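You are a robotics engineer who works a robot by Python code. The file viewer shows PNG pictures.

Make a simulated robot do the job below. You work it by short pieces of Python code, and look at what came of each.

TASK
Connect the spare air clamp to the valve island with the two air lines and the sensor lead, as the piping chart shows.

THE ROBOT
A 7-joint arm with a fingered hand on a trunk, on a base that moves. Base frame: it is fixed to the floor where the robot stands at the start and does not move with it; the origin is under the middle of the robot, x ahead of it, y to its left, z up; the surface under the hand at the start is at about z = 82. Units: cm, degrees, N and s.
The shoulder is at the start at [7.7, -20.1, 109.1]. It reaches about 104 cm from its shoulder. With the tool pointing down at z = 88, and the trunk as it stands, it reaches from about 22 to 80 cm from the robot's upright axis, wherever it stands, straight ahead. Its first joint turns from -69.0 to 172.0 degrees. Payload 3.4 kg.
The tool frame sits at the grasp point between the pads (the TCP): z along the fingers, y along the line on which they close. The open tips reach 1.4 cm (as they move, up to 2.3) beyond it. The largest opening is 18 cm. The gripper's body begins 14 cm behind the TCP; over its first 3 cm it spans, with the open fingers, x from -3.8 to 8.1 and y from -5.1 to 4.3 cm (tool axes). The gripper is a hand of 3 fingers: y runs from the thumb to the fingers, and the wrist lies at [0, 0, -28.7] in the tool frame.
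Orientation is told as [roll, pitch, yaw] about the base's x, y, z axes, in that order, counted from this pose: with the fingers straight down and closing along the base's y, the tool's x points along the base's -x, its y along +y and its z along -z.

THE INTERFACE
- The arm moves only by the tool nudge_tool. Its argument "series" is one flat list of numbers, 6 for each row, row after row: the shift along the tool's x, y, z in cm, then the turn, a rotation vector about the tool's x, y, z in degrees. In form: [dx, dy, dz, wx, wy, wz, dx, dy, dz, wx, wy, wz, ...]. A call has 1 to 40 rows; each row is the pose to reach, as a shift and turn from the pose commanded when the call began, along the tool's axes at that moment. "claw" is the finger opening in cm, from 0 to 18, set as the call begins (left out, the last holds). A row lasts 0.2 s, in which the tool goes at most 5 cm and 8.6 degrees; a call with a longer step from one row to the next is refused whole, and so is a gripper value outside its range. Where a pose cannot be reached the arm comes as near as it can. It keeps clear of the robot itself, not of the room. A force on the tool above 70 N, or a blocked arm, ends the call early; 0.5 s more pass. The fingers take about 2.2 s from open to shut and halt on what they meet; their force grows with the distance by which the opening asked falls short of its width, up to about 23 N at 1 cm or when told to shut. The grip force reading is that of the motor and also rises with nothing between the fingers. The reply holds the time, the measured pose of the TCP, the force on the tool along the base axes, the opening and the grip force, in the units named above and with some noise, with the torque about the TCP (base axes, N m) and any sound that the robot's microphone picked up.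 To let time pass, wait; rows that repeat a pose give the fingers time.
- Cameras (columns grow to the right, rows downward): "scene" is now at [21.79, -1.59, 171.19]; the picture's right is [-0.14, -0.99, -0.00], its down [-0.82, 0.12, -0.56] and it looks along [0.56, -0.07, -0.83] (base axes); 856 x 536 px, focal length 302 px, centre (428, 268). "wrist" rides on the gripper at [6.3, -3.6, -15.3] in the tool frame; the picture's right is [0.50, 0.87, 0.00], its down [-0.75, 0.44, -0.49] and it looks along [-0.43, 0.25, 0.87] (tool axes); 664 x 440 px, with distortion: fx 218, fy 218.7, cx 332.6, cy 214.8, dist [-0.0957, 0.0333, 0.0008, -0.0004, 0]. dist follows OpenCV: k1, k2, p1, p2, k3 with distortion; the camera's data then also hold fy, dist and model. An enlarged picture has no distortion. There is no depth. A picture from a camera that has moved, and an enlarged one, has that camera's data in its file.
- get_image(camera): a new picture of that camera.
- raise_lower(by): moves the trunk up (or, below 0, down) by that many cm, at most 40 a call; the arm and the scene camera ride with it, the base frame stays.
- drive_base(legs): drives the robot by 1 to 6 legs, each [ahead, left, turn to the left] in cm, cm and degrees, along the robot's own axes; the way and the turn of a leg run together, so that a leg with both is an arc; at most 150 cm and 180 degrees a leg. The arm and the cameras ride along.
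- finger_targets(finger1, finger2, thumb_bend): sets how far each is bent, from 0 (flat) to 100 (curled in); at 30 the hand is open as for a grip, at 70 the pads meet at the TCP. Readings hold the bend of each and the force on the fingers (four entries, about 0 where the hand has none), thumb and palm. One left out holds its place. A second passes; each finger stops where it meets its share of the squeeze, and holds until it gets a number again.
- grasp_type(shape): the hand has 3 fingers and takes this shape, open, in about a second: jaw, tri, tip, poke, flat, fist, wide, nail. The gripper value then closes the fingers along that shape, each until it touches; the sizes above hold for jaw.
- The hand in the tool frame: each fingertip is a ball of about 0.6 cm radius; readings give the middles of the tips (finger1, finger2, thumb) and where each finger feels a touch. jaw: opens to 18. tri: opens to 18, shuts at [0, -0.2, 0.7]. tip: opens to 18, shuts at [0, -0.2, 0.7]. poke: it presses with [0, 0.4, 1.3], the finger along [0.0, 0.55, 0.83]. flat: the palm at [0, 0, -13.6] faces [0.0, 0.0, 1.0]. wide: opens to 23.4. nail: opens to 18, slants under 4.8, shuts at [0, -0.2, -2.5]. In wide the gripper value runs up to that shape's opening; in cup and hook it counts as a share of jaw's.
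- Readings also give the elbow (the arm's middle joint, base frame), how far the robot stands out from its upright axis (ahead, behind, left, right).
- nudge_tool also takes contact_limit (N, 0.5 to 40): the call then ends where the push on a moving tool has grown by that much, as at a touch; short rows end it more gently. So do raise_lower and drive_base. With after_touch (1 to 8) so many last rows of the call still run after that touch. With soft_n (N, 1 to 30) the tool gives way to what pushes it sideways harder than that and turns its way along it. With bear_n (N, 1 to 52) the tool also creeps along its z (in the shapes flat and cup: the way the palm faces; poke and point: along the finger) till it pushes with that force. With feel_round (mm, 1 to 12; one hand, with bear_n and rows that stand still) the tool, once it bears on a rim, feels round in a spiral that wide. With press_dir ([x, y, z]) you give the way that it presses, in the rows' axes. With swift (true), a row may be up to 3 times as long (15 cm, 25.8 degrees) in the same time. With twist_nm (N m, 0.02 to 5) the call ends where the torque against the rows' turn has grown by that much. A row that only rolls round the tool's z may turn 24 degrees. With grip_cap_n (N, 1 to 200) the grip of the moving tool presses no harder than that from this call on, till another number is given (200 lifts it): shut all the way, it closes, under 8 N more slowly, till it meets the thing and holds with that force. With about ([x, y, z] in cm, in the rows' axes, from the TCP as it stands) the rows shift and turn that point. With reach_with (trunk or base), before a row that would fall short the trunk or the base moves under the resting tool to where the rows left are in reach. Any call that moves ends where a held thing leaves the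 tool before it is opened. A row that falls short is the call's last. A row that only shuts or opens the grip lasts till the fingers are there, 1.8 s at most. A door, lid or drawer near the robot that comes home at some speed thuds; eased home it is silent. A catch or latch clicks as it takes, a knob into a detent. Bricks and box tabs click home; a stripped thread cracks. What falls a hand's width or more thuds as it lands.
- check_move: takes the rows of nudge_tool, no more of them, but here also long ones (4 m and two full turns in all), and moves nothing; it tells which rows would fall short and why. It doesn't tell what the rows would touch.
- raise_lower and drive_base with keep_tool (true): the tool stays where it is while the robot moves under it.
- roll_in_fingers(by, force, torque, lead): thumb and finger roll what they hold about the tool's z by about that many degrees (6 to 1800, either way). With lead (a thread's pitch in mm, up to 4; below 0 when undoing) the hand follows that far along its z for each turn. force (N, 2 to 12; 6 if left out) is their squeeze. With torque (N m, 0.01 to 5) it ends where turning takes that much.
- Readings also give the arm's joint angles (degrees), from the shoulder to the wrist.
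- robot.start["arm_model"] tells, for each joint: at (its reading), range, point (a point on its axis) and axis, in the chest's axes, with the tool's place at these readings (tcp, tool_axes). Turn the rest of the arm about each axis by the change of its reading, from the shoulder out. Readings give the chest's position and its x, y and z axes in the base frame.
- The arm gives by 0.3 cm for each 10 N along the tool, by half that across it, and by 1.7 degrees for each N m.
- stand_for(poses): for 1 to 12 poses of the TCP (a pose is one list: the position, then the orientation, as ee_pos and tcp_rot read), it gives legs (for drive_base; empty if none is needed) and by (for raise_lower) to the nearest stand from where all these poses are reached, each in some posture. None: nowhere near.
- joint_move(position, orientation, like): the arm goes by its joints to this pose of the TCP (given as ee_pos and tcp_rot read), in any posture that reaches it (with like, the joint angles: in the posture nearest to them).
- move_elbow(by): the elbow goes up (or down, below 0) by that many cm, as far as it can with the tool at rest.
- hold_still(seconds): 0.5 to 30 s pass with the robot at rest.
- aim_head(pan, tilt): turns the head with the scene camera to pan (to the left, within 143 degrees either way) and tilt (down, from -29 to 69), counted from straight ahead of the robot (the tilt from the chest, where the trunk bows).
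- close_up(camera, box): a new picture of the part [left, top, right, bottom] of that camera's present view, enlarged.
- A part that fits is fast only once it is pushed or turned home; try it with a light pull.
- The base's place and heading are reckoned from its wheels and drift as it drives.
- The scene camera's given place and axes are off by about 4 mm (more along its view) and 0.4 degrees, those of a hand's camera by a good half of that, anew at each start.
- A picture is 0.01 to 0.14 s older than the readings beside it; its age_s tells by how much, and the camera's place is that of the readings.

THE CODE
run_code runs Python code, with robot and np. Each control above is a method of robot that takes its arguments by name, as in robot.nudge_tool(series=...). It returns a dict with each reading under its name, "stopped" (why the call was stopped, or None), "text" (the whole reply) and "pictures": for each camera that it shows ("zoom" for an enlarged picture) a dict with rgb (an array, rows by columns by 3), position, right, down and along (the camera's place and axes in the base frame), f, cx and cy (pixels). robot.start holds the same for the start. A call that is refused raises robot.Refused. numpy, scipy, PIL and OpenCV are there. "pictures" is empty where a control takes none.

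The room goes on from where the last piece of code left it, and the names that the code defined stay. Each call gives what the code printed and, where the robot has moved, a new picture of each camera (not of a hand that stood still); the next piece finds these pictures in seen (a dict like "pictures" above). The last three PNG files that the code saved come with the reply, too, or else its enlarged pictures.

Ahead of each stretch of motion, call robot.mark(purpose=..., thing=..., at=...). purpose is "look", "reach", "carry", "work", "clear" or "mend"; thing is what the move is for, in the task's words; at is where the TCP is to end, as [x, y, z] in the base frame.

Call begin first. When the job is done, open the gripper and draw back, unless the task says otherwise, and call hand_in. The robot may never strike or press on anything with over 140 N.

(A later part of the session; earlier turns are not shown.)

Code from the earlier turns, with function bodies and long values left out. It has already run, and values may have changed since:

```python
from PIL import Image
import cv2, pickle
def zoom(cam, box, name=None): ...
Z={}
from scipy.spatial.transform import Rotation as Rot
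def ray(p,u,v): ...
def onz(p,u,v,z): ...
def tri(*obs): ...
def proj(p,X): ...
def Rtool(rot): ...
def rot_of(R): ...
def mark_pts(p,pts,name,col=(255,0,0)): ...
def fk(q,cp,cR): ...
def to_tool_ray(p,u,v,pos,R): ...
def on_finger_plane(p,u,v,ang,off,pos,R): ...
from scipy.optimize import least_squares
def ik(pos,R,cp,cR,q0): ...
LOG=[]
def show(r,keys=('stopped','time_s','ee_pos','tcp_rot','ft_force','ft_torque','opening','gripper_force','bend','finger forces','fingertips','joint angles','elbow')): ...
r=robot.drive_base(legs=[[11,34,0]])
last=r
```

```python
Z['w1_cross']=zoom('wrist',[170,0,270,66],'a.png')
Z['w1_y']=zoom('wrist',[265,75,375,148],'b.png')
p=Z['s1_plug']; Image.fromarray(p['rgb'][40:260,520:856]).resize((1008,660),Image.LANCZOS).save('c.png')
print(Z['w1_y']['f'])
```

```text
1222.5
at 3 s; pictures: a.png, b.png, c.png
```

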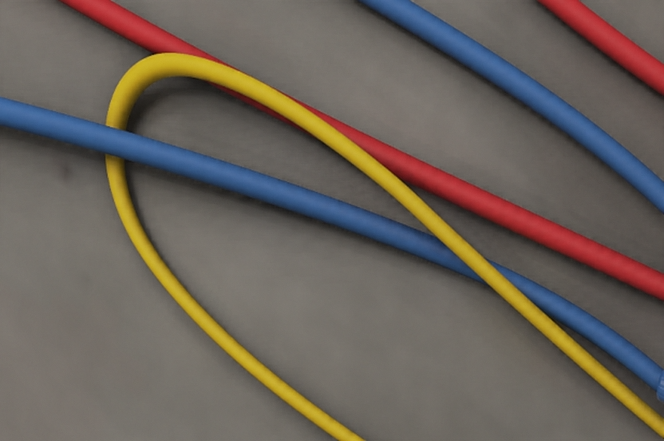

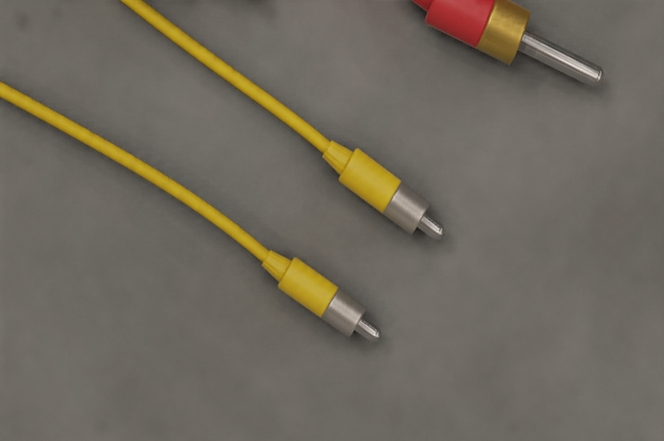

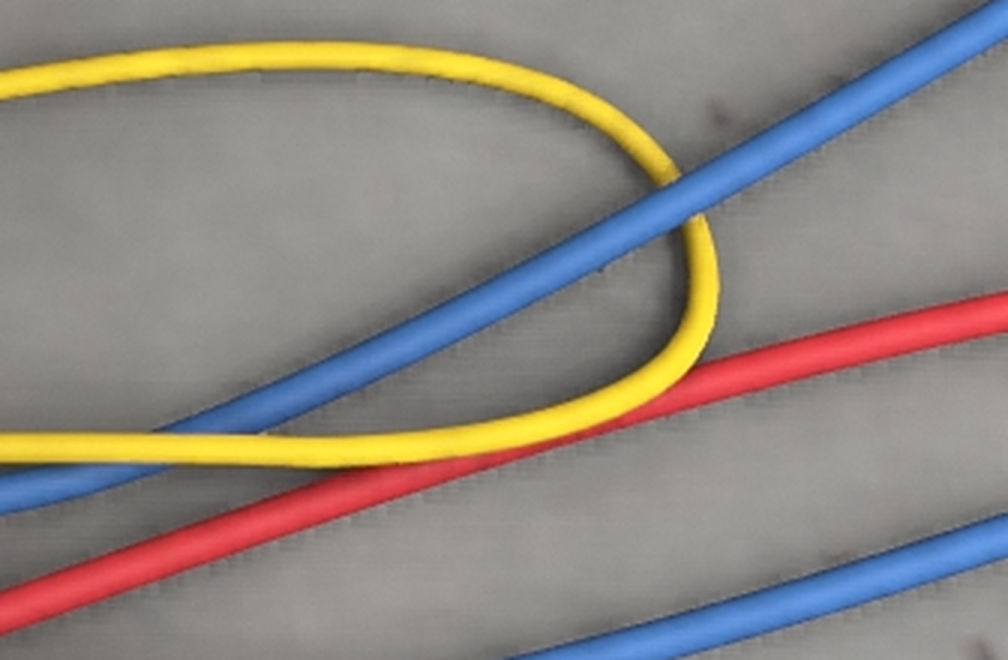

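```python
def blob(p,u,v,rad=9):
    g=p['rgb'].astype(float).mean(2)
    for it in range(3):
        x0,y0=int(round(u)),int(round(v))
        sub=g[y0-rad:y0+rad+1,x0-rad:x0+rad+1]
        bg=np.percentile(sub,75);lo=sub.min()
        w=np.clip((bg-sub)/(bg-lo),0,1); m=(w>0.35).astype(np.uint8)
        n,lab=cv2.connectedComponents(m)
        yy,xx=np.mgrid[-rad:rad+1,-rad:rad+1]
        best=min(range(1,n),key=lambda k:np.min(np.hypot(xx,yy)[lab==k]))
        mm=cv2.dilate((lab==best).astype(np.uint8),np.ones((3,3)))
        w=np.clip(w-0.15,0,0.6)*mm
        u=x0+(w*xx).sum()/w.sum();v=y0+(w*yy).sum()/w.sum()
    return (u,v)
OBS=[]  # (pointname, viewname, u, v, sigma_px)
VIEW={} # viewname -> (cam, stand)
def addobs(view,cam,stand,d,refine=True,rad=9,sig=0.7):
    VIEW[view]=(cam,stand)
    for n,(u,v) in d.items():
        if refine: u,v=blob(Z[view],u,v,rad)
        OBS.append((n,view,u,v,sig))
addobs('s_isl','s',0,{'1A':(125.5,378),'1B':(191.5,369.5),'2A':(265,360),'2B':(329.5,351.5),'3A':(402.5,342.5),'3B':(465.5,334),'X1':(568.5,321),'X2':(635,312.5),'X3':(700.5,304)})
addobs('w_isl','w',0,{'1A':(512.5,234.5),'1B':(477.5,221.5),'2A':(436.5,206),'2B':(399,192),'3A':(355,176),'3B':(315.5,160.5),'X1':(247.5,135),'X2':(201.5,118),'X3':(153.5,100)},rad=7)
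addobs('s_clamp','s',0,{'SENSOR':(424,377)})
addobs('w_clamp','w',0,{'SENSOR':(375,150.5),'OPEN':(277,114)},rad=7)
addobs('s1_isl','s',1,{'1A':(174,356),'1B':(256,345),'2A':(349,331),'2B':(430,320),'3A':(521,307),'3B':(600,296)},rad=11)
addobs('s1_clamp','s',1,{'SENSOR':(281,344),'OPEN':(454,320)},rad=10)
addobs('w1_isl','w',1,{'1A':(577,278),'1B':(537,262),'2A':(488,241),'2B':(445,223),'3A':(393,202),'3B':(346,182),'X1':(264,148),'X2':(208,125),'X3':(150,100)},rad=7)
addobs('w1_clamp','w',1,{'SENSOR':(470,203),'OPEN':(334,146),'SHUT':(172,79)},rad=11)
# table specks
addobs('s_plug','s',0,{'sp1':(452,161)},sig=1.5)
addobs('s1_plug','s',1,{'sp1':(428,134)},sig=1.5)
addobs('w_plug','w',0,{'sp1':(41,357)},sig=1.5)
addobs('w1_plug','w',1,{'sp1':(59,385)},sig=1.5)
# plug tips
addobs('s_plug','s',0,{'y1t':(149,150),'y2t':(139,233),'b1t':(320,272),'b2t':(346,353),'r1t':(84,381),'r2t':(87,476)},refine=False,sig=2)
addobs('w_plug','w',0,{'y1t':(319,378),'y2t':(367,333),'b1t':(292,228),'b2t':(322,162),'r1t':(476,266),'r2t':(526,207)},refine=False,sig=2)
addobs('s1_plug','s',1,{'y1t':(116,124),'y2t':(126,213),'b1t':(325,253),'b2t':(371,341),'r1t':(105,374),'r2t':(130,475)},refine=False,sig=2)
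addobs('w1_plug','w',1,{'y1t':(343,406),'y2t':(381,345),'b1t':(271,200),'b2t':(285,106),'r1t':(476,253),'r2t':(514,170)},refine=False,sig=2)
addobs('s_isl','s',0,{'iTL':(23,329),'iTR':(722,242),'iBL':(122,417),'iBR':(757,334),'iTRb':(722,154)},refine=False,sig=2)
addobs('s1_isl','s',1,{'iTL':(78,299),'iBL':(147,403)},refine=False,sig=2)
addobs('w1_isl','w',1,{'iTL':(623,355),'iTR':(72,140),'iBR':(132,54),'iBL':(591,251),'iTRb':(42,221)},refine=False,sig=2)
addobs('s_clamp','s',0,{'cTL':(329,328),'cBL':(341,419),'arm':(368,67)},refine=False,sig=2.5)
addobs('w_clamp','w',0,{'cTL':(410,203),'cBL':(424,143)},refine=False,sig=2.5)
addobs('s1_clamp','s',1,{'cTL':(210,314),'cBL':(183,386)},refine=False,sig=2.5)
addobs('w1_clamp','w',1,{'arm':(205,414)},refine=False,sig=2.5)
CAL={'s':np.zeros(6),'w':np.zeros(6),'b':np.zeros(3)}
def corr(p,cam,stand=1,cal=None):
    cal=cal or CAL
    A=np.array([p['right'],p['down'],p['along']],float).T
    U,_,Vt=np.linalg.svd(A);A=U@Vt
    e=cal[cam]; pos=np.array(p['position'],float)+A@e[:3]; A=A@Rot.from_rotvec(np.radians(e[3:])).as_matrix()
    if stand==0:
        Rb=Rot.from_euler('z',cal['b'][2],degrees=True).as_matrix(); pos=Rb@pos+np.r_[cal['b'][:2],0];A=Rb@A
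    q=dict(p);q.update(position=pos,right=A[:,0],down=A[:,1],along=A[:,2]);return q
PTS={}
def BA(verbose=True,extra=None):
    names=sorted({o[0] for o in OBS if sum(1 for k in OBS if k[0]==o[0])>1})
    obs=[o for o in OBS if o[0] in names]
    x0=[CAL['s'],CAL['w'],CAL['b']]
    for n in names:
        x0.append(PTS[n] if n in PTS else tri(*[(corr(Z[o[1]],*VIEW[o[1]]),o[2],o[3]) for o in obs if o[0]==n])[0])
    x0=np.concatenate(x0)
    def f(x):
        cal={'s':x[:6],'w':x[6:12],'b':x[12:15]};P=dict(zip(names,x[15:].reshape(-1,3)))
        cv={v:corr(Z[v],*VIEW[v],cal=cal) for v in {o[1] for o in obs}}
        res=[(proj(cv[v],P[n])-(u+PIX,w+PIX))/s for n,v,u,w,s in obs]
        res+= [x[:3]/np.array([.3,.3,.5]),x[3:6]/.3,x[6:9]/.2,x[9:12]/.2,x[12:15]/np.array([1.,1,1])]
        if extra: res.append(extra(P))
        return np.concatenate(res)
    s=least_squares(f,x0,loss='soft_l1',f_scale=2)
    x=s.x;CAL.update(s=x[:6],w=x[6:12],b=x[12:15]);PTS.update(dict(zip(names,x[15:].reshape(-1,3))))
    if verbose:
        print(CAL,'rms',np.sqrt(np.mean(s.fun**2)))
        for n in names: print(n,PTS[n],[round(float(np.hypot(*s.fun[2*i:2*i+2])),1) for i,o in enumerate(obs) if o[0]==n])
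PIX=0.5
BA()
```

```text
{'s': array([-0.09, -0.15,  0.31,  0.08,  0.44,  0.1 ]), 'w': array([ 0.02, -0.08, -0.05, -0.01,  0.08, -0.13]), 'b': array([-0.25, -0.98, -0.15])} rms 10.520261460959967
1A [82.43 57.65 86.93] [0.1, 0.2, 0.5, 0.9]
1B [82.48 53.39 86.93] [0.2, 0.3, 0.5, 0.8]
2A [82.55 48.51 86.94] [0.2, 0.2, 0.5, 0.8]
2B [82.6  44.25 86.95] [0.2, 0.2, 0.5, 0.7]
3A [82.66 39.37 86.96] [0.2, 0.2, 0.5, 0.7]
3B [82.71 35.11 86.97] [0.2, 0.2, 0.4, 0.7]
OPEN [ 83.29 -15.49  87.13] [0.3, 0.3, 0.3]
SENSOR [83.18 -5.37 87.08] [0.3, 0.1, 0.3, 0.4]
X1 [82.77 28.1  87.  ] [0.1, 0.3, 0.3]
X2 [82.82 23.52 87.02] [0.2, 0.2, 0.3]
X3 [82.87 18.96 87.03] [0.1, 0.2, 0.2]
arm [ 87.82  -4.06 107.27] [0.4, 0.5]
b1t [48.04 15.41 81.84] [0.6, 0.2, 0.4, 0.2]
b2t [44.12 14.24 81.78] [0.4, 0.2, 0.3, 0.1]
cBL [83.23 -0.37 83.74] [0.4, 0.5, 0.2]
cTL [83.38 -0.37 91.51] [3.8, 0.5, 2.8]
iBL [82.21 60.24 82.63] [0.4, 0.3, 0.4]
iBR [83.01 16.01 82.37] [0.4, 0.5]
iTL [82.53 60.45 93.42] [0.3, 0.4, 0.8]
iTR [83.11 16.   93.42] [0.0, 0.0]
iTRb [91.1  16.17 93.32] [0.6, 0.6]
r1t [44.6  26.36 81.79] [0.4, 0.1, 0.2, 0.3]
r2t [40.48 25.97 81.79] [0.7, 0.3, 0.6, 0.3]
sp1 [58.69  8.12 84.35] [93.0, 96.9, 32.8, 44.4]
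y1t [55.3  23.91 81.61] [0.3, 0.1, 0.4, 0.4]
y2t [51.22 24.18 81.63] [0.2, 0.5, 0.2, 0.3]
at 3 s; pictures: none, as the robot has not moved
```

```python
OBS[:]=[o for o in OBS if o[0] not in('sp1','cTL')]
BA()
def onplane(p,u,v,P0,n):
    o,d=ray(p,u,v);return o+d*((P0-o)@n)/(d@n)
fd=PTS['1A']-PTS['SENSOR'];print('face dir',np.degrees(np.arctan2(-fd[0],fd[1])))
fn=np.array([fd[1],-fd[0],0]);fn/=np.linalg.norm(fn);print(fn)
o=[o for o in OBS if o[0]=='SHUT'][0]
print('SHUT',onplane(corr(Z[o[1]],'w'),o[2]+.5,o[3]+.5,PTS['OPEN'],fn))
p=corr(Z['s1_plug'],'s')
for n,z,pts in [('y1',81.65,[(116,124),(136,122),(161,120),(199,118),(215,116),(180,105),(182,133)]),('y2',81.65,[(126,213),(146,210),(172,208),(211,205),(227,204)]),
  ('b1',81.9,[(325,253),(386,232),(412,223),(447,212),(463,208),(424,200),(437,238)]),('r1',81.9,[(105,374),(168,353),(195,344),(232,332),(249,328)])]:
    X=np.array([onz(p,u+.5,v+.5,z) for u,v in pts]);print(n,X[:,:2].round(2).tolist(),np.linalg.norm(np.diff(X,axis=0),axis=1))
p=corr(Z['s1_isl'],'s')
# hole size
g=Z['s1_isl']['rgb'][320:343,335:364].mean(2);print((g<110).sum(1).max()/p['f']*np.dot(PTS['2A']-p['position'],p['along']))
g=Z['s_isl']['rgb'][311:331,558:580].mean(2);p=corr(Z['s_isl'],'s',0);print((g<110).sum(1).max()/p['f']*np.dot(PTS['X1']-p['position'],p['along']))
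```

```text
{'s': array([-0.12, -0.08,  0.29,  0.1 ,  0.46,  0.11]), 'w': array([-0.01, -0.06, -0.05,  0.02,  0.11, -0.13]), 'b': array([-0.24, -1.  , -0.13])} rms 0.2928738968435884
1A [82.4  57.64 86.93] [0.2, 0.2, 0.4, 0.7]
1B [82.46 53.38 86.93] [0.2, 0.2, 0.3, 0.6]
2A [82.52 48.5  86.94] [0.2, 0.2, 0.3, 0.6]
2B [82.57 44.24 86.95] [0.2, 0.2, 0.3, 0.5]
3A [82.63 39.36 86.96] [0.2, 0.2, 0.3, 0.5]
3B [82.68 35.1  86.98] [0.2, 0.2, 0.2, 0.5]
OPEN [ 83.25 -15.48  87.15] [0.1, 0.3, 0.5]
SENSOR [83.14 -5.37 87.11] [0.2, 0.1, 0.2, 0.4]
X1 [82.75 28.09 87.  ] [0.2, 0.3, 0.2]
X2 [82.8  23.52 87.02] [0.2, 0.2, 0.2]
X3 [82.85 18.96 87.03] [0.2, 0.2, 0.1]
arm [ 87.8   -4.06 107.27] [0.5, 0.6]
b1t [48.03 15.41 81.83] [0.6, 0.3, 0.2, 0.3]
b2t [44.1  14.23 81.76] [0.4, 0.4, 0.0, 0.1]
cBL [83.18 -0.38 83.78] [0.5, 0.5, 0.2]
iBL [82.18 60.23 82.63] [0.4, 0.3, 0.4]
iBR [82.99 16.01 82.38] [0.5, 0.5]
iTL [82.5  60.44 93.42] [0.2, 0.3, 0.7]
iTR [83.08 16.   93.45] [0.1, 0.1]
iTRb [91.07 16.16 93.33] [0.6, 0.6]
r1t [44.58 26.36 81.77] [0.4, 0.2, 0.2, 0.2]
r2t [40.46 25.97 81.77] [0.7, 0.3, 0.4, 0.2]
y1t [55.28 23.91 81.6 ] [0.3, 0.2, 0.4, 0.4]
y2t [51.21 24.18 81.62] [0.2, 0.7, 0.3, 0.2]
face dir 0.6691331301568496
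[1.   0.01 0.  ]
SHUT [ 83.37 -26.05  87.23]
y1 [[55.27, 23.95], [55.21, 22.97], [55.13, 21.76], [54.94, 19.92], [54.92, 19.14], [55.69, 20.71], [54.38, 20.88]] [0.97 1.22 1.85 0.79 1.75 1.32]
y2 [[51.18, 24.2], [51.18, 23.25], [51.08, 22.02], [50.94, 20.18], [50.87, 19.42]] [0.95 1.23 1.85 0.76]
b1 [[48.03, 15.42], [48.5, 12.38], [48.7, 11.08], [48.93, 9.32], [48.99, 8.53], [49.61, 10.24], [47.89, 10.1]] [3.07 1.32 1.77 0.8  1.82 1.73]
r1 [[44.55, 26.38], [44.97, 23.43], [45.15, 22.15], [45.39, 20.39], [45.44, 19.6]] [2.98 1.29 1.77 0.8 ]
0.7433766873969395
0.7007030574120228
at 3 s; pictures: none, as the robot has not moved
```

```python
from scipy.spatial.transform import Slerp
from scipy.interpolate import CubicSpline, PchipInterpolator
CMD={'p':np.array(last['ee_pos'],float),'R':Rtool(last['tcp_rot'])}
def plan(wps,vmax=4.0,wmax=7.0,start=None,ease=True):
    """smooth path through waypoints [(pos,R),...] -> list of poses, one per row"""
    s0=start or (CMD['p'],CMD['R'])
    P=np.array([s0[0]]+[np.array(w[0],float) for w in wps]);Rs=[s0[1]]+[w[1] for w in wps]
    seg=[max(np.linalg.norm(P[i+1]-P[i])/vmax,np.degrees(Rot.from_matrix(Rs[i+1]@Rs[i].T).magnitude())/wmax,1e-3) for i in range(len(wps))]
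    T=np.r_[0,np.cumsum(seg)]
    sp=PchipInterpolator(T,P) if len(T)>2 else (lambda t:P[0]+np.outer(np.atleast_1d(t)/T[-1],P[1]-P[0]))
    sl=Slerp(T,Rot.from_matrix(np.array(Rs)))
    n=int(np.ceil(T[-1]))+(2 if ease and T[-1]>2 else 0)
    while True:
        w=np.ones(n)
        if ease and n>3: w[0]=.45;w[-1]=.3;w[-2]=.7
        t=np.clip(np.cumsum(w)/w.sum()*T[-1],0,T[-1])
        pp=sp(t);rr=sl(t).as_matrix()
        d=np.linalg.norm(np.diff(np.vstack([P[0],pp]),axis=0),axis=1)
        if d.max()<=min(4.9,vmax*1.2): break
        n+=1
    return list(zip(pp,rr))
def rows_of(poses,start=None):
    p0,R0=start or (CMD['p'],CMD['R']);out=[]
    for p,R in poses:
        out+=list(R0.T@(p-p0))+list(np.degrees(Rot.from_matrix(R0.T@R).as_rotvec()))
    return [float(x) for x in out]
def run(poses,**kw):
    global last
    r=robot.nudge_tool(series=rows_of(poses),**kw);last=r;LOG.append({k:v for k,v in r.items() if k!='pictures'})
    mp,mR=np.array(r['ee_pos'],float),Rtool(r['tcp_rot'])
    if r['stopped'] or 'bear_n' in kw or 'soft_n' in kw or np.linalg.norm(mp-poses[-1][0])>0.8: CMD.update(p=mp,R=mR)
    else: CMD.update(p=np.array(poses[-1][0],float),R=poses[-1][1])
    return r
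def chk(poses):
    print(robot.check_move(series=rows_of(poses))['text'])
ps=plan([([55,19,97],Rtool([0,0,60]))])
print(len(ps));chk(ps)
robot.mark(purpose='reach',thing='sensor lead',at=[55,19,97])
r=run(ps,claw=3.5);print(r['text'])
```

```text
11
every row is in reach
fingertips at the last pose, as now bent (base frame): [[46.6, 14.4, 96.4], [54.9, 28.8, 96.4], [63.2, 14.4, 96.4]]
time_s: 6.5
ee_pos: [54.93, 19.15, 97.04]
tcp_rot: [-0.1, -0.1, 59.9]
ft_force: [-0.7, -0.5, 0.2]
ft_torque: [0.03, -0.02, 0.0]
opening: 3.48
gripper_force: 0.1
shape: jaw
bend: [62.0, 62.0, 62.0]
finger forces: [0.0, 0.0, 0.0, 0.0, 0.1, 0.0]
fingertips: [[2.1, 1.16, 0.75], [-2.04, 1.2, 0.68], [0.04, -2.38, 0.68]]
joint angles: [121.4, 49.1, -88.9, 114.6, -70.9, 99.4, 97.0]
elbow: [43.71, -13.77, 119.51]
joints allow a turn about the tool's z of: [80.0, -270.0]
trunk travel left (down, up): [-20.0, 34.2]
robot x, y, heading: [10.93, 33.36, -0.4]
stands out: [55.0, 27.3, 26.4, 54.5]
chest position: [16.89, 33.0, 109.7]
chest axes: [[0.9819, -0.0054, -0.1894], [0.0063, 1.0, 0.0042], [0.1893, -0.0053, 0.9819]]
head pan, tilt: [-7.9, 55.6]
at 7 s; pictures: scene, wrist
```

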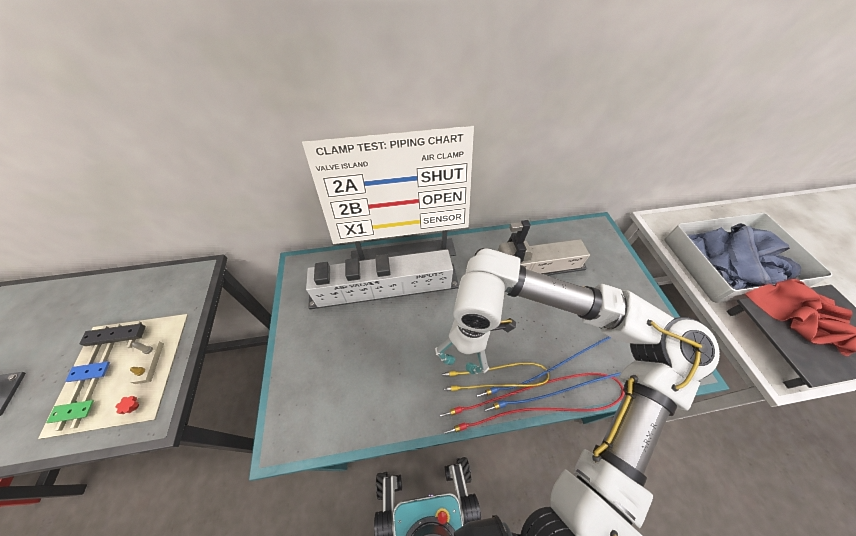

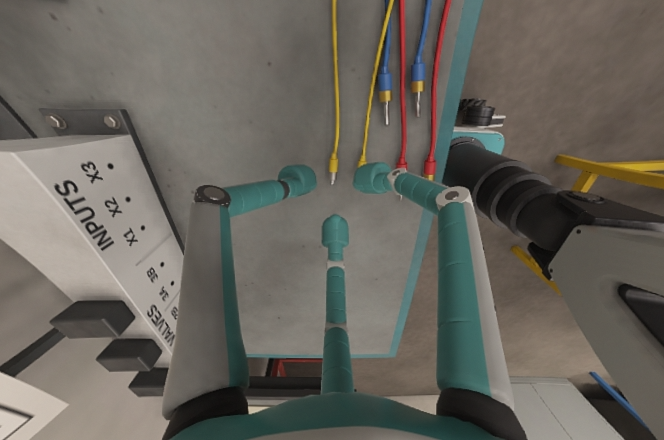

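```python
st2=last;p2=np.array(last['ee_pos']);R2=Rtool(last['tcp_rot'])
Z['w_all2']=seen['wrist'];Z['s_all2']=seen['scene']
Z['s2_hand']=zoom('scene',[400,305,540,395],'a.png')
Z['w2_tips']=zoom('wrist',[260,145,420,265],'b.png')
Z['s2_clamp']=zoom('scene',[470,210,610,300],'c.png')
Wp=corr(seen['wrist'],'w')
for n,uv in [('knuckle',(453,196)),('distal joint',(400,175))]:
    print(n,on_finger_plane(Wp,*uv,30,0.8,p2,R2))
for n,uv in [('link base',(470,385)),('link mid',(462,300)),('cap',(371,177))]:
    print(n,on_finger_plane(Wp,*uv,30,0.0,p2,R2))
```

```text
knuckle [ 6.22 -7.31]
distal joint [ 5.06 -3.18]
link base [  3.65 -13.13]
link mid [  4.45 -11.14]
cap [3.45 0.6 ]
at 7 s; pictures: a.png, b.png, c.png
```

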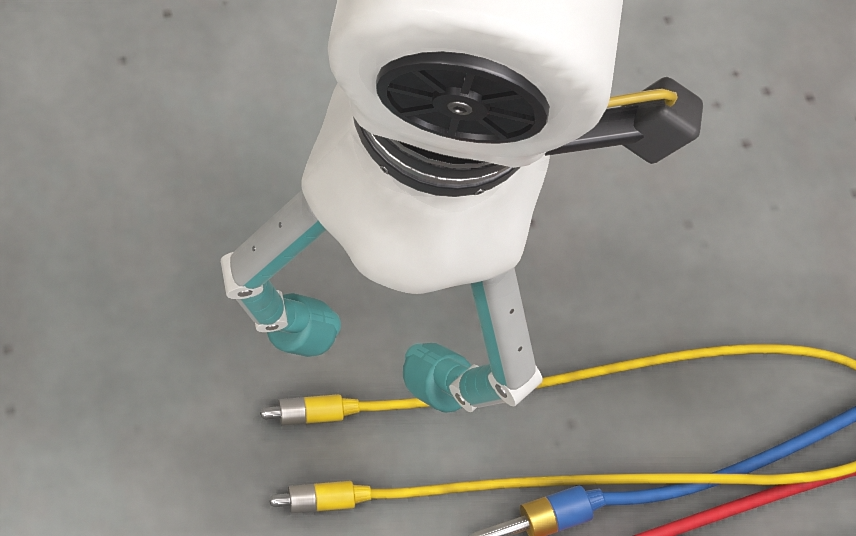

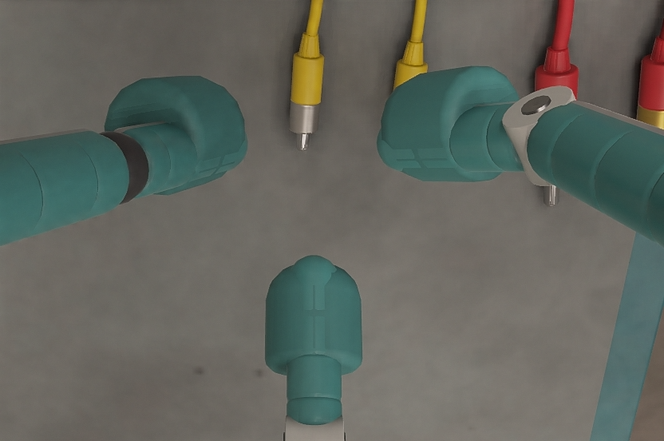

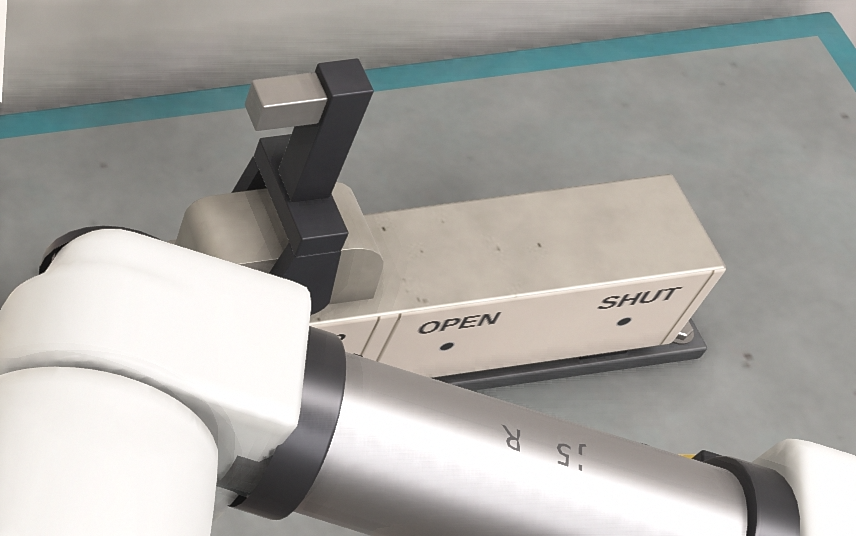

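```python
Z['s2_isl']=zoom('scene',[335,235,475,325])
Z['w2_isl']=zoom('wrist',[60,140,200,290],'a.png')
Z['w2_plug']=zoom('wrist',[310,60,460,210],'b.png')
def autoobs(view,cam,names,rad=9,sig=0.7):
    p=corr(Z[view],cam);d={}
    for n in names:
        u=proj(p,PTS[n])-PIX
        if rad<u[0]<p['rgb'].shape[1]-rad-1 and rad<u[1]<p['rgb'].shape[0]-rad-1:
            b=blob(Z[view],*u,rad);print(view,n,np.round(u,1),np.array(b)-u);d[n]=b
    addobs(view,cam,1,d,refine=False,sig=sig)
PTS['SHUT']=np.array([83.37,-26.05,87.23])
autoobs('s2_isl','s',['2A','2B','3A','3B','X1','X2','X3'],rad=10)
autoobs('s2_clamp','s',['OPEN','SHUT'],rad=11)
autoobs('w2_isl','w',['X1','X2','X3','3B'],rad=11)
def Rgrip(head,th=50,pitch=0):
    u=np.array([np.cos(np.radians(head)),np.sin(np.radians(head)),0]);z=np.array([0,0,1.]);t=np.radians(th+pitch)
    tz=u*np.sin(t)-z*np.cos(t);ty=-(u*np.cos(t)+z*np.sin(t))
    return np.array([np.cross(ty,tz),ty,tz]).T
cp=np.array(last['chest position']);cR=np.array(last['chest axes']).T;q=np.array(last['joint angles'])
for n,P,h in [('y1',[55,20.5,82],86),('SENSOR',[80.6,-5.4,87],0),('y2',[51,21,82],86),('X1',[80.3,28,87],0),('b1',[49,10,82],98),('SHUT',[80.6,-26,87],0),('r2',[41,20.6,82],98),('2A',[80,48.5,87],0),('2Apre',[74,48.5,87],0),('b2',[45,9,82],98)]:
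    qq,e,el=ik(np.array(P,float),Rgrip(h),cp,cR,q);print(n,np.round(qq),round(e,2),el)
```

```text
s2_isl 2A [109.7 357.5] [-0.11 -0.26]
s2_isl 2B [190.  346.2] [-0.19 -0.23]
s2_isl 3A [280.9 333.4] [-0.18 -0.22]
s2_isl 3B [359.8 322.4] [-0.21 -0.22]
s2_isl X1 [488.1 304.4] [-0.32 -0.23]
s2_isl X2 [571.  292.8] [-0.47 -0.23]
s2_isl X3 [652.9 281.2] [-0.43 -0.18]
s2_clamp OPEN [446.5 345.9] [-0.19  0.07]
s2_clamp SHUT [622.9 320.7] [0.65 0.47]
w2_isl X1 [365.3 252. ] [1.74 6.08]
w2_isl X2 [318.9 169.1] [1.47 5.62]
w2_isl X3 [264.5  71.6] [1.   4.94]
w2_isl 3B [424.  357.3] [2.19 6.66]
y1 [ 75.  81. -84. 118. -54.  48. -73.] 0.0 [ 26.41 -24.3  105.72]
SENSOR [ 100.   79.  -90.  107. -120.   46.   39.] 0.0 [ 28.3  -24.02 109.25]
y2 [ 79.  86. -91. 125. -55.  45. -73.] 0.0 [ 23.69 -24.89 107.04]
X1 [ 113.   34. -103.  112. -134.   74.   89.] 0.0 [ 51.35  -5.57 115.96]
b1 [ 86.  92. -98. 112. -44.  67. -98.] 0.0 [ 19.82 -25.3  108.46]
SHUT [ 94.  87. -90.  81. -80.  33. -13.] 0.0 [ 23.07 -25.04 108.74]
r2 [  84.   93. -100.  133.  -54.   51.  -84.] 0.0 [ 18.89 -25.32 108.52]
2A [ 115.    1. -105.   90. -127.   77.   97.] 0.0 [ 55.83  15.13 118.27]
2Apre [ 118.    0. -105.   99. -125.   82.  105.] 0.0 [ 55.37  15.9  119.87]
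b2 [  91.   98. -104.  117.  -46.   68. -100.] 0.0 [ 15.55 -25.24 109.03]
at 7 s; pictures: a.png, b.png
```

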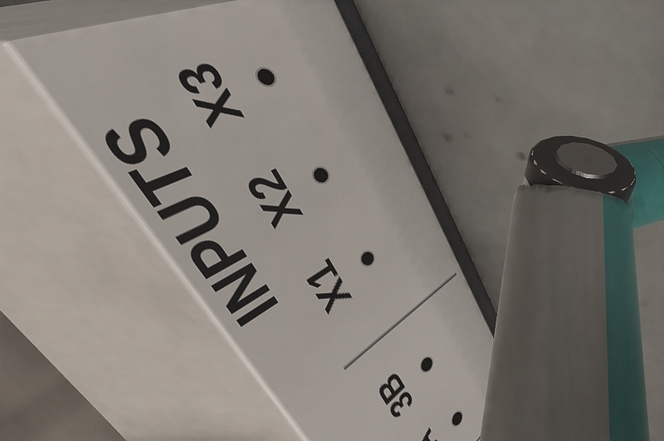

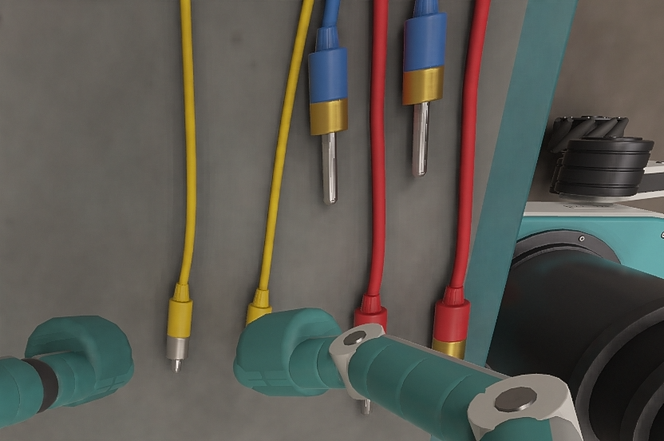

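```python
addobs('w2_plug','w',1,{'y1t':(176.5,373),'b1t':(332,205),'b2t':(420,177),'r1t':(366.5,414)},refine=False,sig=1.5)
addobs('s2_hand','s',1,{'y1t':(261,413),'y2t':(272,502)},refine=False,sig=2)
BA()
p=corr(Z['w2_tips'],'w')
print([onz(p,u+.5,v+.5,81.62) for u,v in [(303,150),(302.5,131),(308,58),(311,35)]])
p=corr(Z['s2_hand'],'s')
print([onz(p,u+.5,v+.5,81.62) for u,v in [(261,413),(281,412),(343,407.5),(359,406)]])
```

```text
{'s': array([0.21, 0.02, 1.08, 0.09, 0.51, 0.17]), 'w': array([-0.15, -0.12, -0.2 ,  0.01,  0.07, -0.05]), 'b': array([-0.06, -0.32, -0.12])} rms 0.33791582060101255
1A [81.76 56.69 87.86] [0.2, 0.3, 0.4, 0.6]
1B [81.81 52.52 87.86] [0.2, 0.3, 0.3, 0.6]
2A [81.87 47.74 87.87] [0.3, 0.2, 0.3, 0.6, 0.2]
2B [81.92 43.56 87.88] [0.3, 0.3, 0.3, 0.5, 0.2]
3A [81.97 38.78 87.89] [0.2, 0.3, 0.2, 0.5, 0.2]
3B [81.99 34.6  87.93] [0.1, 0.5, 0.3, 0.6, 0.3, 0.6]
OPEN [ 82.49 -14.99  88.08] [0.0, 0.2, 0.4, 0.1]
SENSOR [82.4  -5.07 88.04] [0.1, 0.1, 0.2, 0.3]
SHUT [ 82.63 -25.45  88.06] [0.5, 0.4]
X1 [82.07 27.74 87.93] [0.1, 0.4, 0.4, 0.1, 0.2]
X2 [82.12 23.25 87.93] [0.2, 0.3, 0.5, 0.2, 0.1]
X3 [82.17 18.77 87.94] [0.3, 0.2, 0.3, 0.2, 0.2]
arm [ 86.98  -3.8  107.8 ] [0.4, 0.5]
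b1t [48.   15.34 82.88] [0.6, 0.3, 0.2, 0.4, 0.2]
b2t [44.16 14.18 82.79] [0.4, 0.5, 0.0, 0.1, 0.2]
cBL [82.44 -0.18 84.78] [0.5, 0.5, 0.2]
iBL [81.55 59.23 83.65] [0.4, 0.3, 0.4]
iBR [82.28 15.88 83.4 ] [0.4, 0.5]
iTL [81.86 59.44 94.22] [0.2, 0.3, 0.6]
iTR [82.37 15.87 94.25] [0.0, 0.0]
iTRb [90.2  16.02 94.13] [0.5, 0.6]
r1t [44.66 26.08 82.71] [0.2, 0.7, 0.2, 0.4, 0.8]
r2t [40.6 25.7 82.8] [0.7, 0.4, 0.4, 0.2]
y1t [55.12 23.65 82.66] [0.3, 0.3, 0.4, 0.3, 0.4, 0.4]
y2t [51.12 23.92 82.68] [0.2, 0.8, 0.4, 0.1, 0.5]
[array([55.09, 24.  , 81.62]), array([55.11, 23.16, 81.62]), array([54.9 , 20.12, 81.62]), array([54.78, 19.22, 81.62])]
[array([55.42, 23.58, 81.62]), array([55.32, 22.62, 81.62]), array([55.08, 19.61, 81.62]), array([55.03, 18.83, 81.62])]
at 7 s; pictures: none, as the robot has not moved
```

```python
def unit(h): return np.array([np.cos(np.radians(h)),np.sin(np.radians(h)),0.])
def tcp_for(pinch,R,r): return np.array(pinch,float)-R@np.array([0,0.5*r,0.7])
head=85.5;Rg=Rgrip(head)
pinch=np.array([55.12,23.65,82.66])-unit(head)*(0.96+2.45)
tp=tcp_for(pinch+[0,0,3.2],Rg,1.48)
ps=plan([(tp,Rg)]);print(len(ps),tp);chk(ps)
robot.mark(purpose='reach',thing='sensor lead',at=list(tcp_for(pinch,Rg,1.48)))
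r=run(ps,claw=2.55);show(r)
```

```text
20 [54.85 20.19 86.88]
every row is in reach
fingertips at the last pose, as now bent (base frame): [[56.8, 19.9, 85.6], [52.7, 20.3, 85.6], [54.9, 22.4, 88.4]]
stopped : None
time_s : 10.9
ee_pos : [54.66, 20.37, 86.95]
tcp_rot : [-49.9, -0.1, 175.5]
ft_force : [0.3, 0.7, 0.6]
ft_torque : [-0.02, 0.02, -0.01]
opening : 2.56
gripper_force : 0.0
bend : [64.0, 65.0, 64.0]
finger forces : [0.1, 0.0, 0.0, 0.0, 0.0, 0.0]
fingertips : [[1.51, 0.99, 0.69], [-1.63, 0.86, 0.71], [-0.06, -2.01, 0.71]]
joint angles : [86.0, 83.0, -86.9, 121.5, -52.9, 51.8, -66.1]
elbow : [25.57, -24.57, 107.22]
at 11 s; pictures: scene, wrist
```

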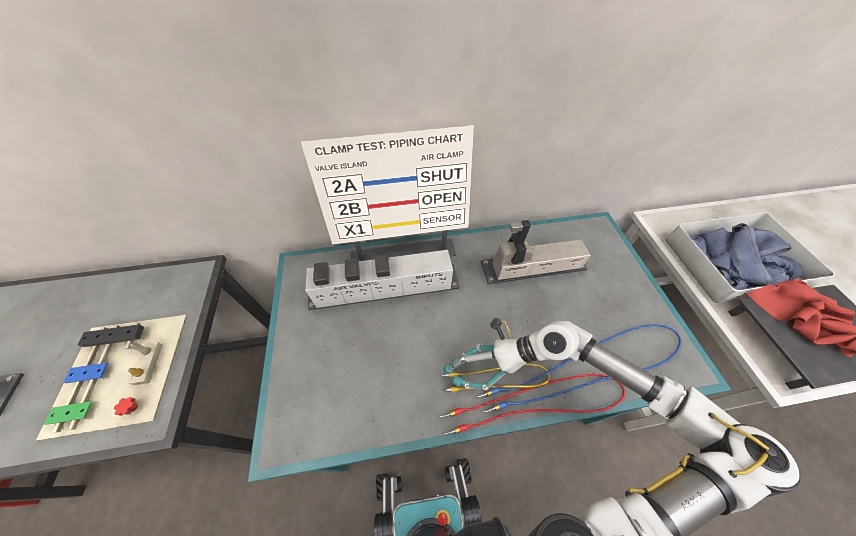

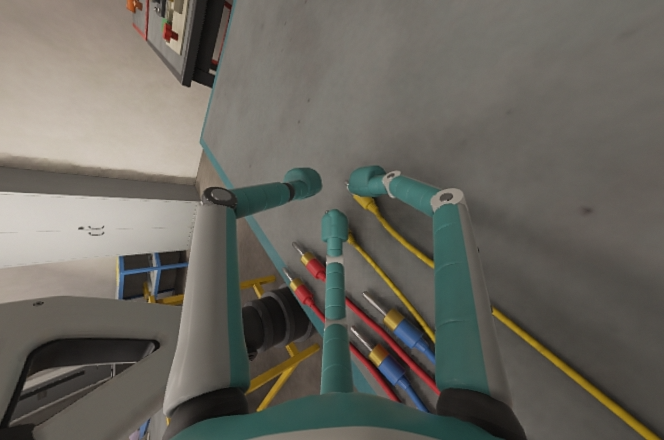

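```python
def cur():
    return np.array(last['ee_pos'],float),Rtool(last['tcp_rot'])
def tipsw():
    p,R=cur();return np.array([p+R@np.array(t) for t in last['fingertips']])
def annot(p,cam,pts,name,scale=1):
    q=corr(p,cam);im=p['rgb'].copy()
    if scale!=1: im=cv2.resize(im,None,fx=scale,fy=scale,interpolation=cv2.INTER_CUBIC)
    for X in pts:
        u=proj(q,X)*scale-.5; cv2.drawMarker(im,(int(round(u[0])),int(round(u[1]))),(255,0,255),cv2.MARKER_CROSS,9,1)
    Image.fromarray(im).save(name)
def zoomat(cam,X,half=None):
    c={'s':'scene','w':'wrist'}[cam]
    full=robot.get_image(camera=c)['pictures'][c]
    u=proj(corr(full,cam),X);H,Wd=full['rgb'].shape[:2]
    hw=half or Wd/12;hh=hw*H/Wd
    x=np.clip(u[0],hw,Wd-hw);y=np.clip(u[1],hh,H-hh)
    return zoom(c,[float(x-hw),float(y-hh),float(x+hw),float(y+hh)])
print(tipsw())
Z['w3_a']=zoomat('w',pinch,70);annot(Z['w3_a'],'w',list(tipsw())+[PTS['y1t'],PTS['y2t']],'a.png')
Z['w3_b']=zoom('wrist',[270,225,450,385]);annot(Z['w3_b'],'w',[PTS[k] for k in('r1t','r2t','b1t','b2t')],'b.png')
Z['s3_a']=zoomat('s',pinch);annot(Z['s3_a'],'s',list(tipsw())+[PTS['y1t']],'c.png')
Z['s3_clamp']=zoom('scene',[470,210,610,300])
```

```text
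[[56.15 20.14 85.75]
 [53.03 20.49 85.84]
 [54.75 22.21 88.03]]
at 11 s; pictures: a.png, b.png, c.png
```

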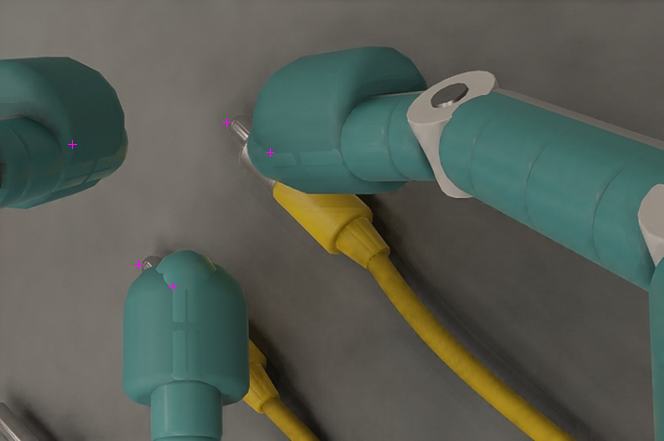

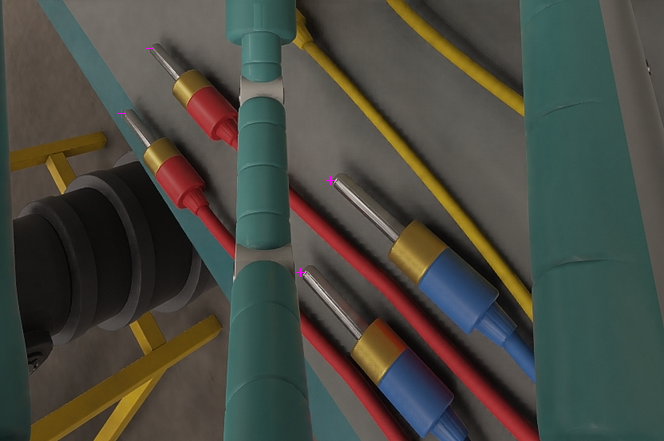

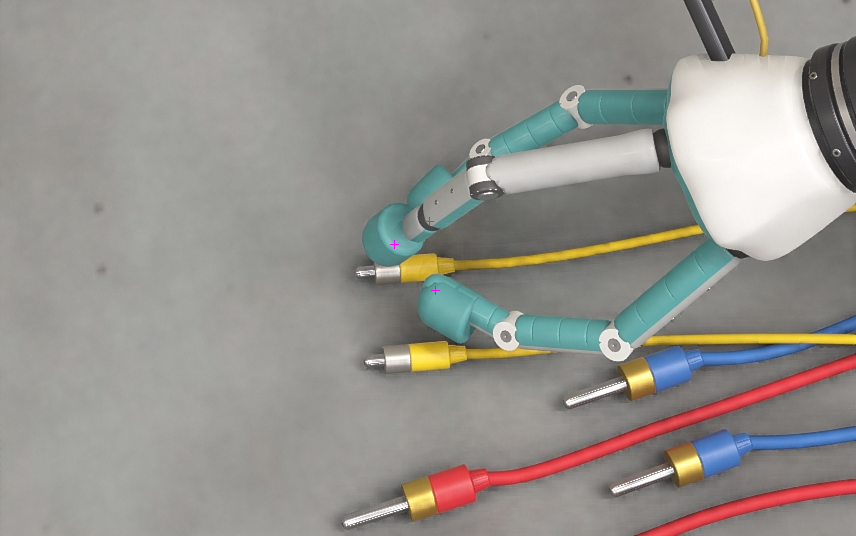

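```python
addobs('w3_a','w',1,{'y1t':(233,119),'y2t':(146,259)},refine=False,sig=3)
addobs('w3_b','w',1,{'r1t':(154,46),'r2t':(126,112),'b1t':(336,177),'b2t':(305,269)},refine=False,sig=2.5)
addobs('s3_a','s',1,{'y1t':(356,273),'y2t':(365,364),'b1t':(564,404),'b2t':(611,491),'r1t':(343,525)},refine=False,sig=2)
autoobs('s3_clamp','s',['SENSOR','OPEN','SHUT'],rad=11)
BA()
p=corr(Z['w3_a'],'w')
print([onz(p,u+.5,v+.5,PTS['y1t'][2]) for u,v in [(233,119),(349,229),(381,259)]])
g=robot.get_image(camera='wrist');print(g.keys())
for i in range(4):
    g=robot.get_image(camera='wrist');print(g['pictures']['wrist']['position'],g['pictures']['wrist']['along'])
print(CMD['p'])
```

```text
s3_clamp SENSOR [275.9 371.9] [-0.21  0.15]
s3_clamp OPEN [448.7 347.5] [-0.12  0.17]
s3_clamp SHUT [626.7 322.1] [-0.1   0.33]
{'s': array([0.18, 0.04, 1.07, 0.11, 0.55, 0.33]), 'w': array([-0.21, -0.12, -0.15,  0.  ,  0.08,  0.11]), 'b': array([-0.18, -0.37, -0.12])} rms 0.37163511399875343
1A [81.9 56.7 87.8] [0.3, 0.3, 0.4, 0.7]
1B [81.94 52.51 87.79] [0.3, 0.3, 0.4, 0.7]
2A [82.   47.73 87.8 ] [0.3, 0.3, 0.2, 0.7, 0.2]
2B [82.03 43.55 87.79] [0.3, 0.3, 0.2, 0.7, 0.2]
3A [82.07 38.76 87.8 ] [0.3, 0.3, 0.2, 0.7, 0.2]
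3B [82.08 34.58 87.83] [0.1, 0.4, 0.3, 0.8, 0.3, 0.7]
OPEN [ 82.49 -15.12  87.87] [0.2, 0.3, 0.4, 0.1, 0.2]
SENSOR [82.43 -5.17 87.85] [0.2, 0.2, 0.2, 0.2, 0.3]
SHUT [ 82.62 -25.61  87.82] [0.6, 0.3, 0.3]
X1 [82.15 27.7  87.82] [0.1, 0.5, 0.7, 0.3, 0.4]
X2 [82.19 23.21 87.82] [0.1, 0.4, 0.8, 0.3, 0.3]
X3 [82.23 18.73 87.83] [0.1, 0.4, 0.6, 0.2, 0.2]
arm [ 87.02  -3.93 107.66] [0.4, 0.4]
b1t [47.99 15.38 82.66] [0.5, 0.5, 0.4, 0.5, 0.5, 0.5, 0.3]
b2t [44.14 14.23 82.61] [0.4, 0.5, 0.1, 0.3, 0.2, 0.4, 0.1]
cBL [82.47 -0.27 84.61] [0.5, 0.5, 0.2]
iBL [81.71 59.25 83.56] [0.4, 0.3, 0.3]
iBR [82.33 15.83 83.27] [0.4, 0.4]
iTL [82.03 59.46 94.14] [0.2, 0.3, 0.5]
iTR [82.41 15.8  94.15] [0.0, 0.0]
iTRb [90.27 15.94 94.01] [0.5, 0.5]
r1t [44.67 26.16 82.52] [0.3, 1.1, 0.1, 0.3, 0.3, 0.7, 0.3]
r2t [40.61 25.78 82.59] [0.6, 0.9, 0.5, 0.3, 0.6]
y1t [55.16 23.7  82.51] [0.3, 0.2, 0.4, 0.5, 0.5, 0.3, 0.4, 0.3]
y2t [51.16 23.98 82.46] [0.1, 0.8, 0.1, 0.3, 0.7, 0.8, 0.8]
[array([55.19, 23.7 , 82.51]), array([54.94, 19.86, 82.51]), array([54.89, 18.92, 82.51])]
dict_keys(['stopped', 'text', 'taken', 'pictures'])
[60.3  10.44 99.48] [-0.39  0.54 -0.75]
[60.3  10.44 99.48] [-0.39  0.54 -0.75]
[60.3  10.44 99.48] [-0.39  0.54 -0.75]
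[60.3  10.44 99.48] [-0.39  0.54 -0.75]
[54.85 20.19 86.88]
at 11 s; pictures: none, as the robot has not moved
```

```python
def tgt(p,R):
    """command that brings the measured pose to (p,R), keeping the present offset"""
    mp,mR=cur()
    return np.array(p,float)+(CMD['p']-mp),R
def line(a,b,step,R,R0=None):
    n=max(1,int(np.ceil(np.linalg.norm(np.array(b)-a)/step)))
    return [(a+(np.array(b)-a)*(i+1)/n,R) for i in range(n)]
head=86.3;Rg=Rgrip(head);TZ=81.85
pinch=np.array([54.96,20.3,82.5])
tp,_=tgt(tcp_for(pinch,Rg,1.48),Rg)
ps=line(CMD['p'],tp+[0,0,1.4],0.6,Rg)+line(tp+[0,0,1.4],tp+[0,0,-0.25],0.13,Rg)
r=run(ps,contact_limit=2.5);print(r['text']);print(tipsw())
```

```text
time_s: 14.7
ee_pos: [54.94, 20.19, 83.85]
tcp_rot: [-50.2, 0.2, 176.5]
ft_force: [0.7, -0.2, 2.9]
ft_torque: [0.01, 0.0, 0.01]
opening: 2.55
gripper_force: 0.0
shape: jaw
bend: [65.0, 65.0, 64.0]
finger forces: [1.4, 1.3, 0.1, 0.0, 0.0, 0.1]
fingertips: [[1.56, 0.94, 0.73], [-1.63, 0.86, 0.71], [-0.06, -2.01, 0.71]]
touch: [[1.34, 1.21, 1.35], [-1.41, 1.15, 1.42], -]
joint angles: [82.3, 82.0, -88.2, 119.7, -52.9, 49.6, -71.3]
elbow: [26.44, -24.19, 106.44]
joints allow a turn about the tool's z of: [240.0, -100.0]
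trunk travel left (down, up): [-20.1, 34.2]
robot x, y, heading: [10.93, 33.36, -0.4]
stands out: [52.1, 27.3, 26.4, 65.6]
chest position: [16.85, 32.77, 109.55]
chest axes: [[0.9812, -0.0051, -0.1929], [0.0063, 1.0, 0.0055], [0.1929, -0.0066, 0.9812]]
head pan, tilt: [-7.9, 55.6]
stopped in row 16: the force on the tool changed by as much as was asked; the commanded pose now lies on the row's line, as far along as the tool got
[[56.5  20.05 82.67]
 [53.32 20.28 82.73]
 [54.99 22.02 84.94]]
at 15 s; pictures: scene, wrist
```

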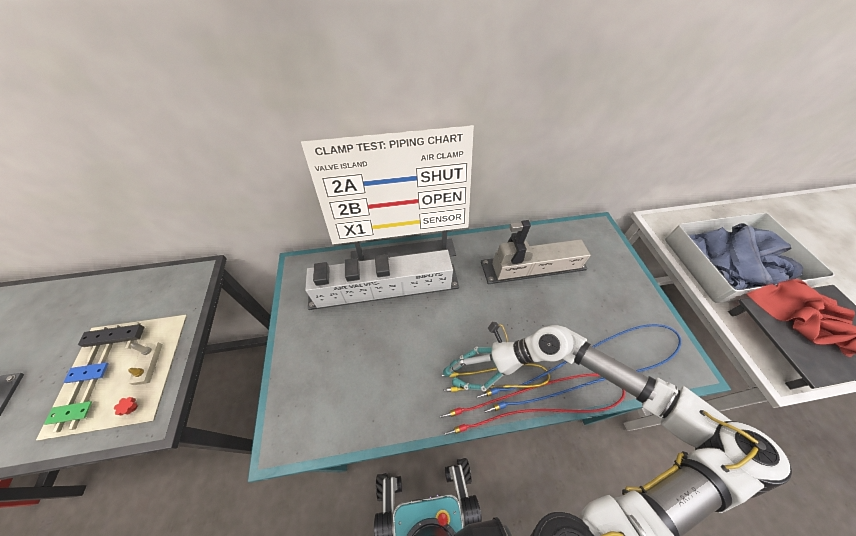

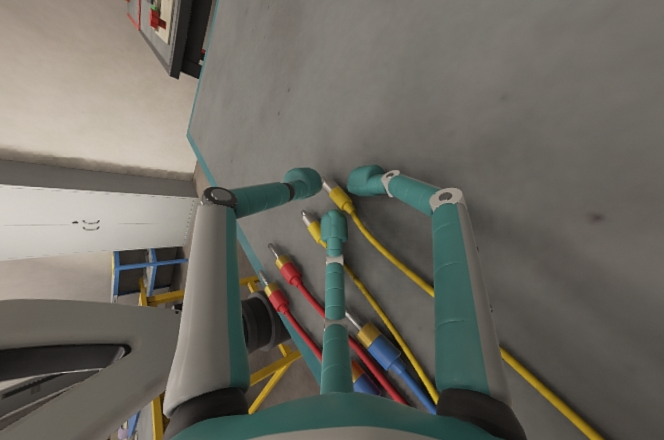

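```python
Z['w4_a']=zoomat('w',pinch,56);annot(Z['w4_a'],'w',list(tipsw())+[PTS['y1t'],PTS['y2t'],pinch],'a.png')
Z['s4_a']=zoomat('s',pinch);
q=corr(Z['s4_a'],'s');u=proj(q,pinch).astype(int)
annot(Z['s4_a'],'s',list(tipsw())+[PTS['y1t']],'b.png',3)
im=Image.open('b.png').crop((3*u[0]-400,3*u[1]-280,3*u[0]+400,3*u[1]+280));im.save('b.png')
```

```text
at 15 s; pictures: a.png, b.png
```

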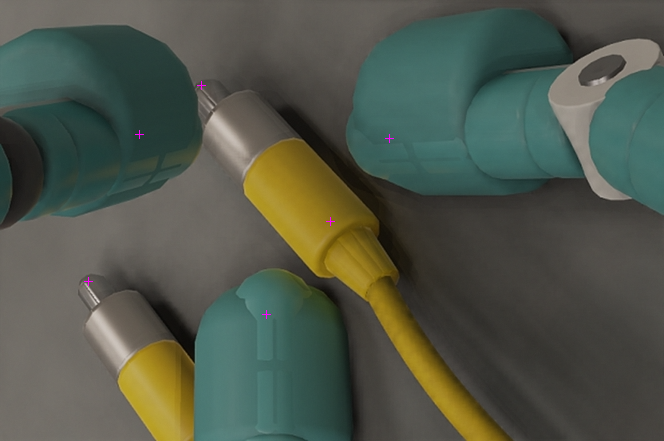

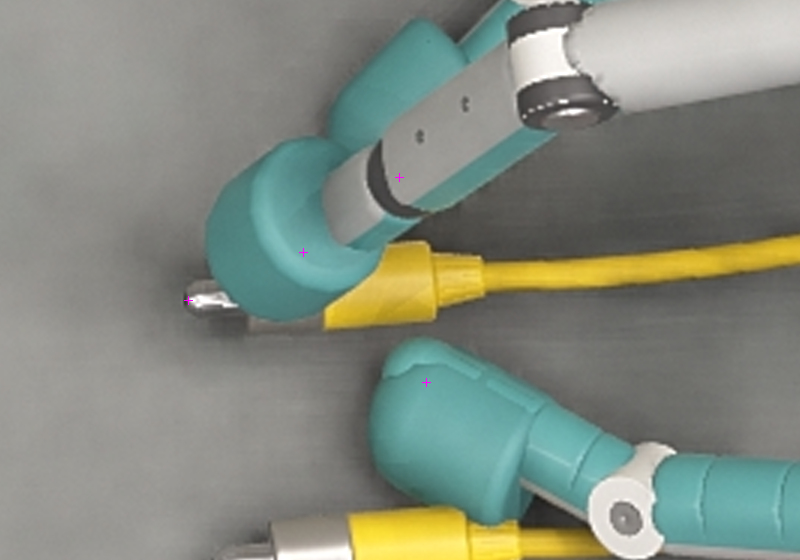

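```python
robot.mark(purpose='work',thing='sensor lead',at=list(cur()[0]))
r=robot.finger_targets(finger1=73,finger2=73,thumb_bend=68);last=r;print(r['text']);print(tipsw())
Z['w5_a']=zoomat('w',pinch,56);annot(Z['w5_a'],'w',list(tipsw())+[PTS['y1t'],PTS['y2t'],pinch],'a.png')
def scrop(X,name,pts=(),k=3,half=None):
    p=zoomat('s',X,half);q=corr(p,'s');u=proj(q,X).astype(int)
    annot(p,'s',pts,name,k)
    box=(k*u[0]-400,k*u[1]-280,k*u[0]+400,k*u[1]+280)
    Image.open(name).crop(box).save(name)
    # picture dict of the crop
    c=dict(p);c.update(f=p['f']*k,cx=p['cx']*k-box[0],cy=p['cy']*k-box[1],rgb=np.array(Image.fromarray(cv2.resize(p['rgb'],None,fx=k,fy=k,interpolation=cv2.INTER_CUBIC)).crop(box)))
    return c
Z['s5']=scrop(pinch,'b.png',list(tipsw())+[PTS['y1t']])
```

```text
time_s: 15.7
ee_pos: [54.94, 20.19, 83.82]
tcp_rot: [-50.0, 0.1, 176.5]
ft_force: [-0.1, 0.4, 0.9]
mean force: [-0.16, -0.06, 0.53]
ft_torque: [-0.02, 0.02, 0.0]
opening: 0.3
gripper_force: 3.5
shape: fingers
bend: [69.0, 68.0, 68.0]
finger forces: [3.9, 4.0, 0.0, 0.0, 0.0, 0.0]
fingertips: [[1.0, 0.37, 0.64], [-1.03, 0.37, 0.68], [0.0, -1.07, 0.72]]
touch: [[0.53, 0.48, 0.67], [-0.48, 0.5, 0.68], -]
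joint angles: [82.3, 82.0, -88.2, 119.7, -53.0, 49.6, -71.2]
elbow: [26.44, -24.19, 106.44]
trunk travel left (down, up): [-20.1, 34.2]
robot x, y, heading: [10.92, 33.36, -0.4]
stands out: [52.1, 27.3, 26.4, 65.6]
chest position: [16.88, 32.76, 109.55]
chest axes: [[0.9812, -0.0051, -0.1932], [0.0063, 1.0, 0.0056], [0.1931, -0.0067, 0.9812]]
head pan, tilt: [-7.9, 55.6]
[[55.95 20.38 83.13]
 [53.93 20.54 83.1 ]
 [55.02 21.43 84.18]]
at 16 s; pictures: scene, wrist, a.png, b.png
```

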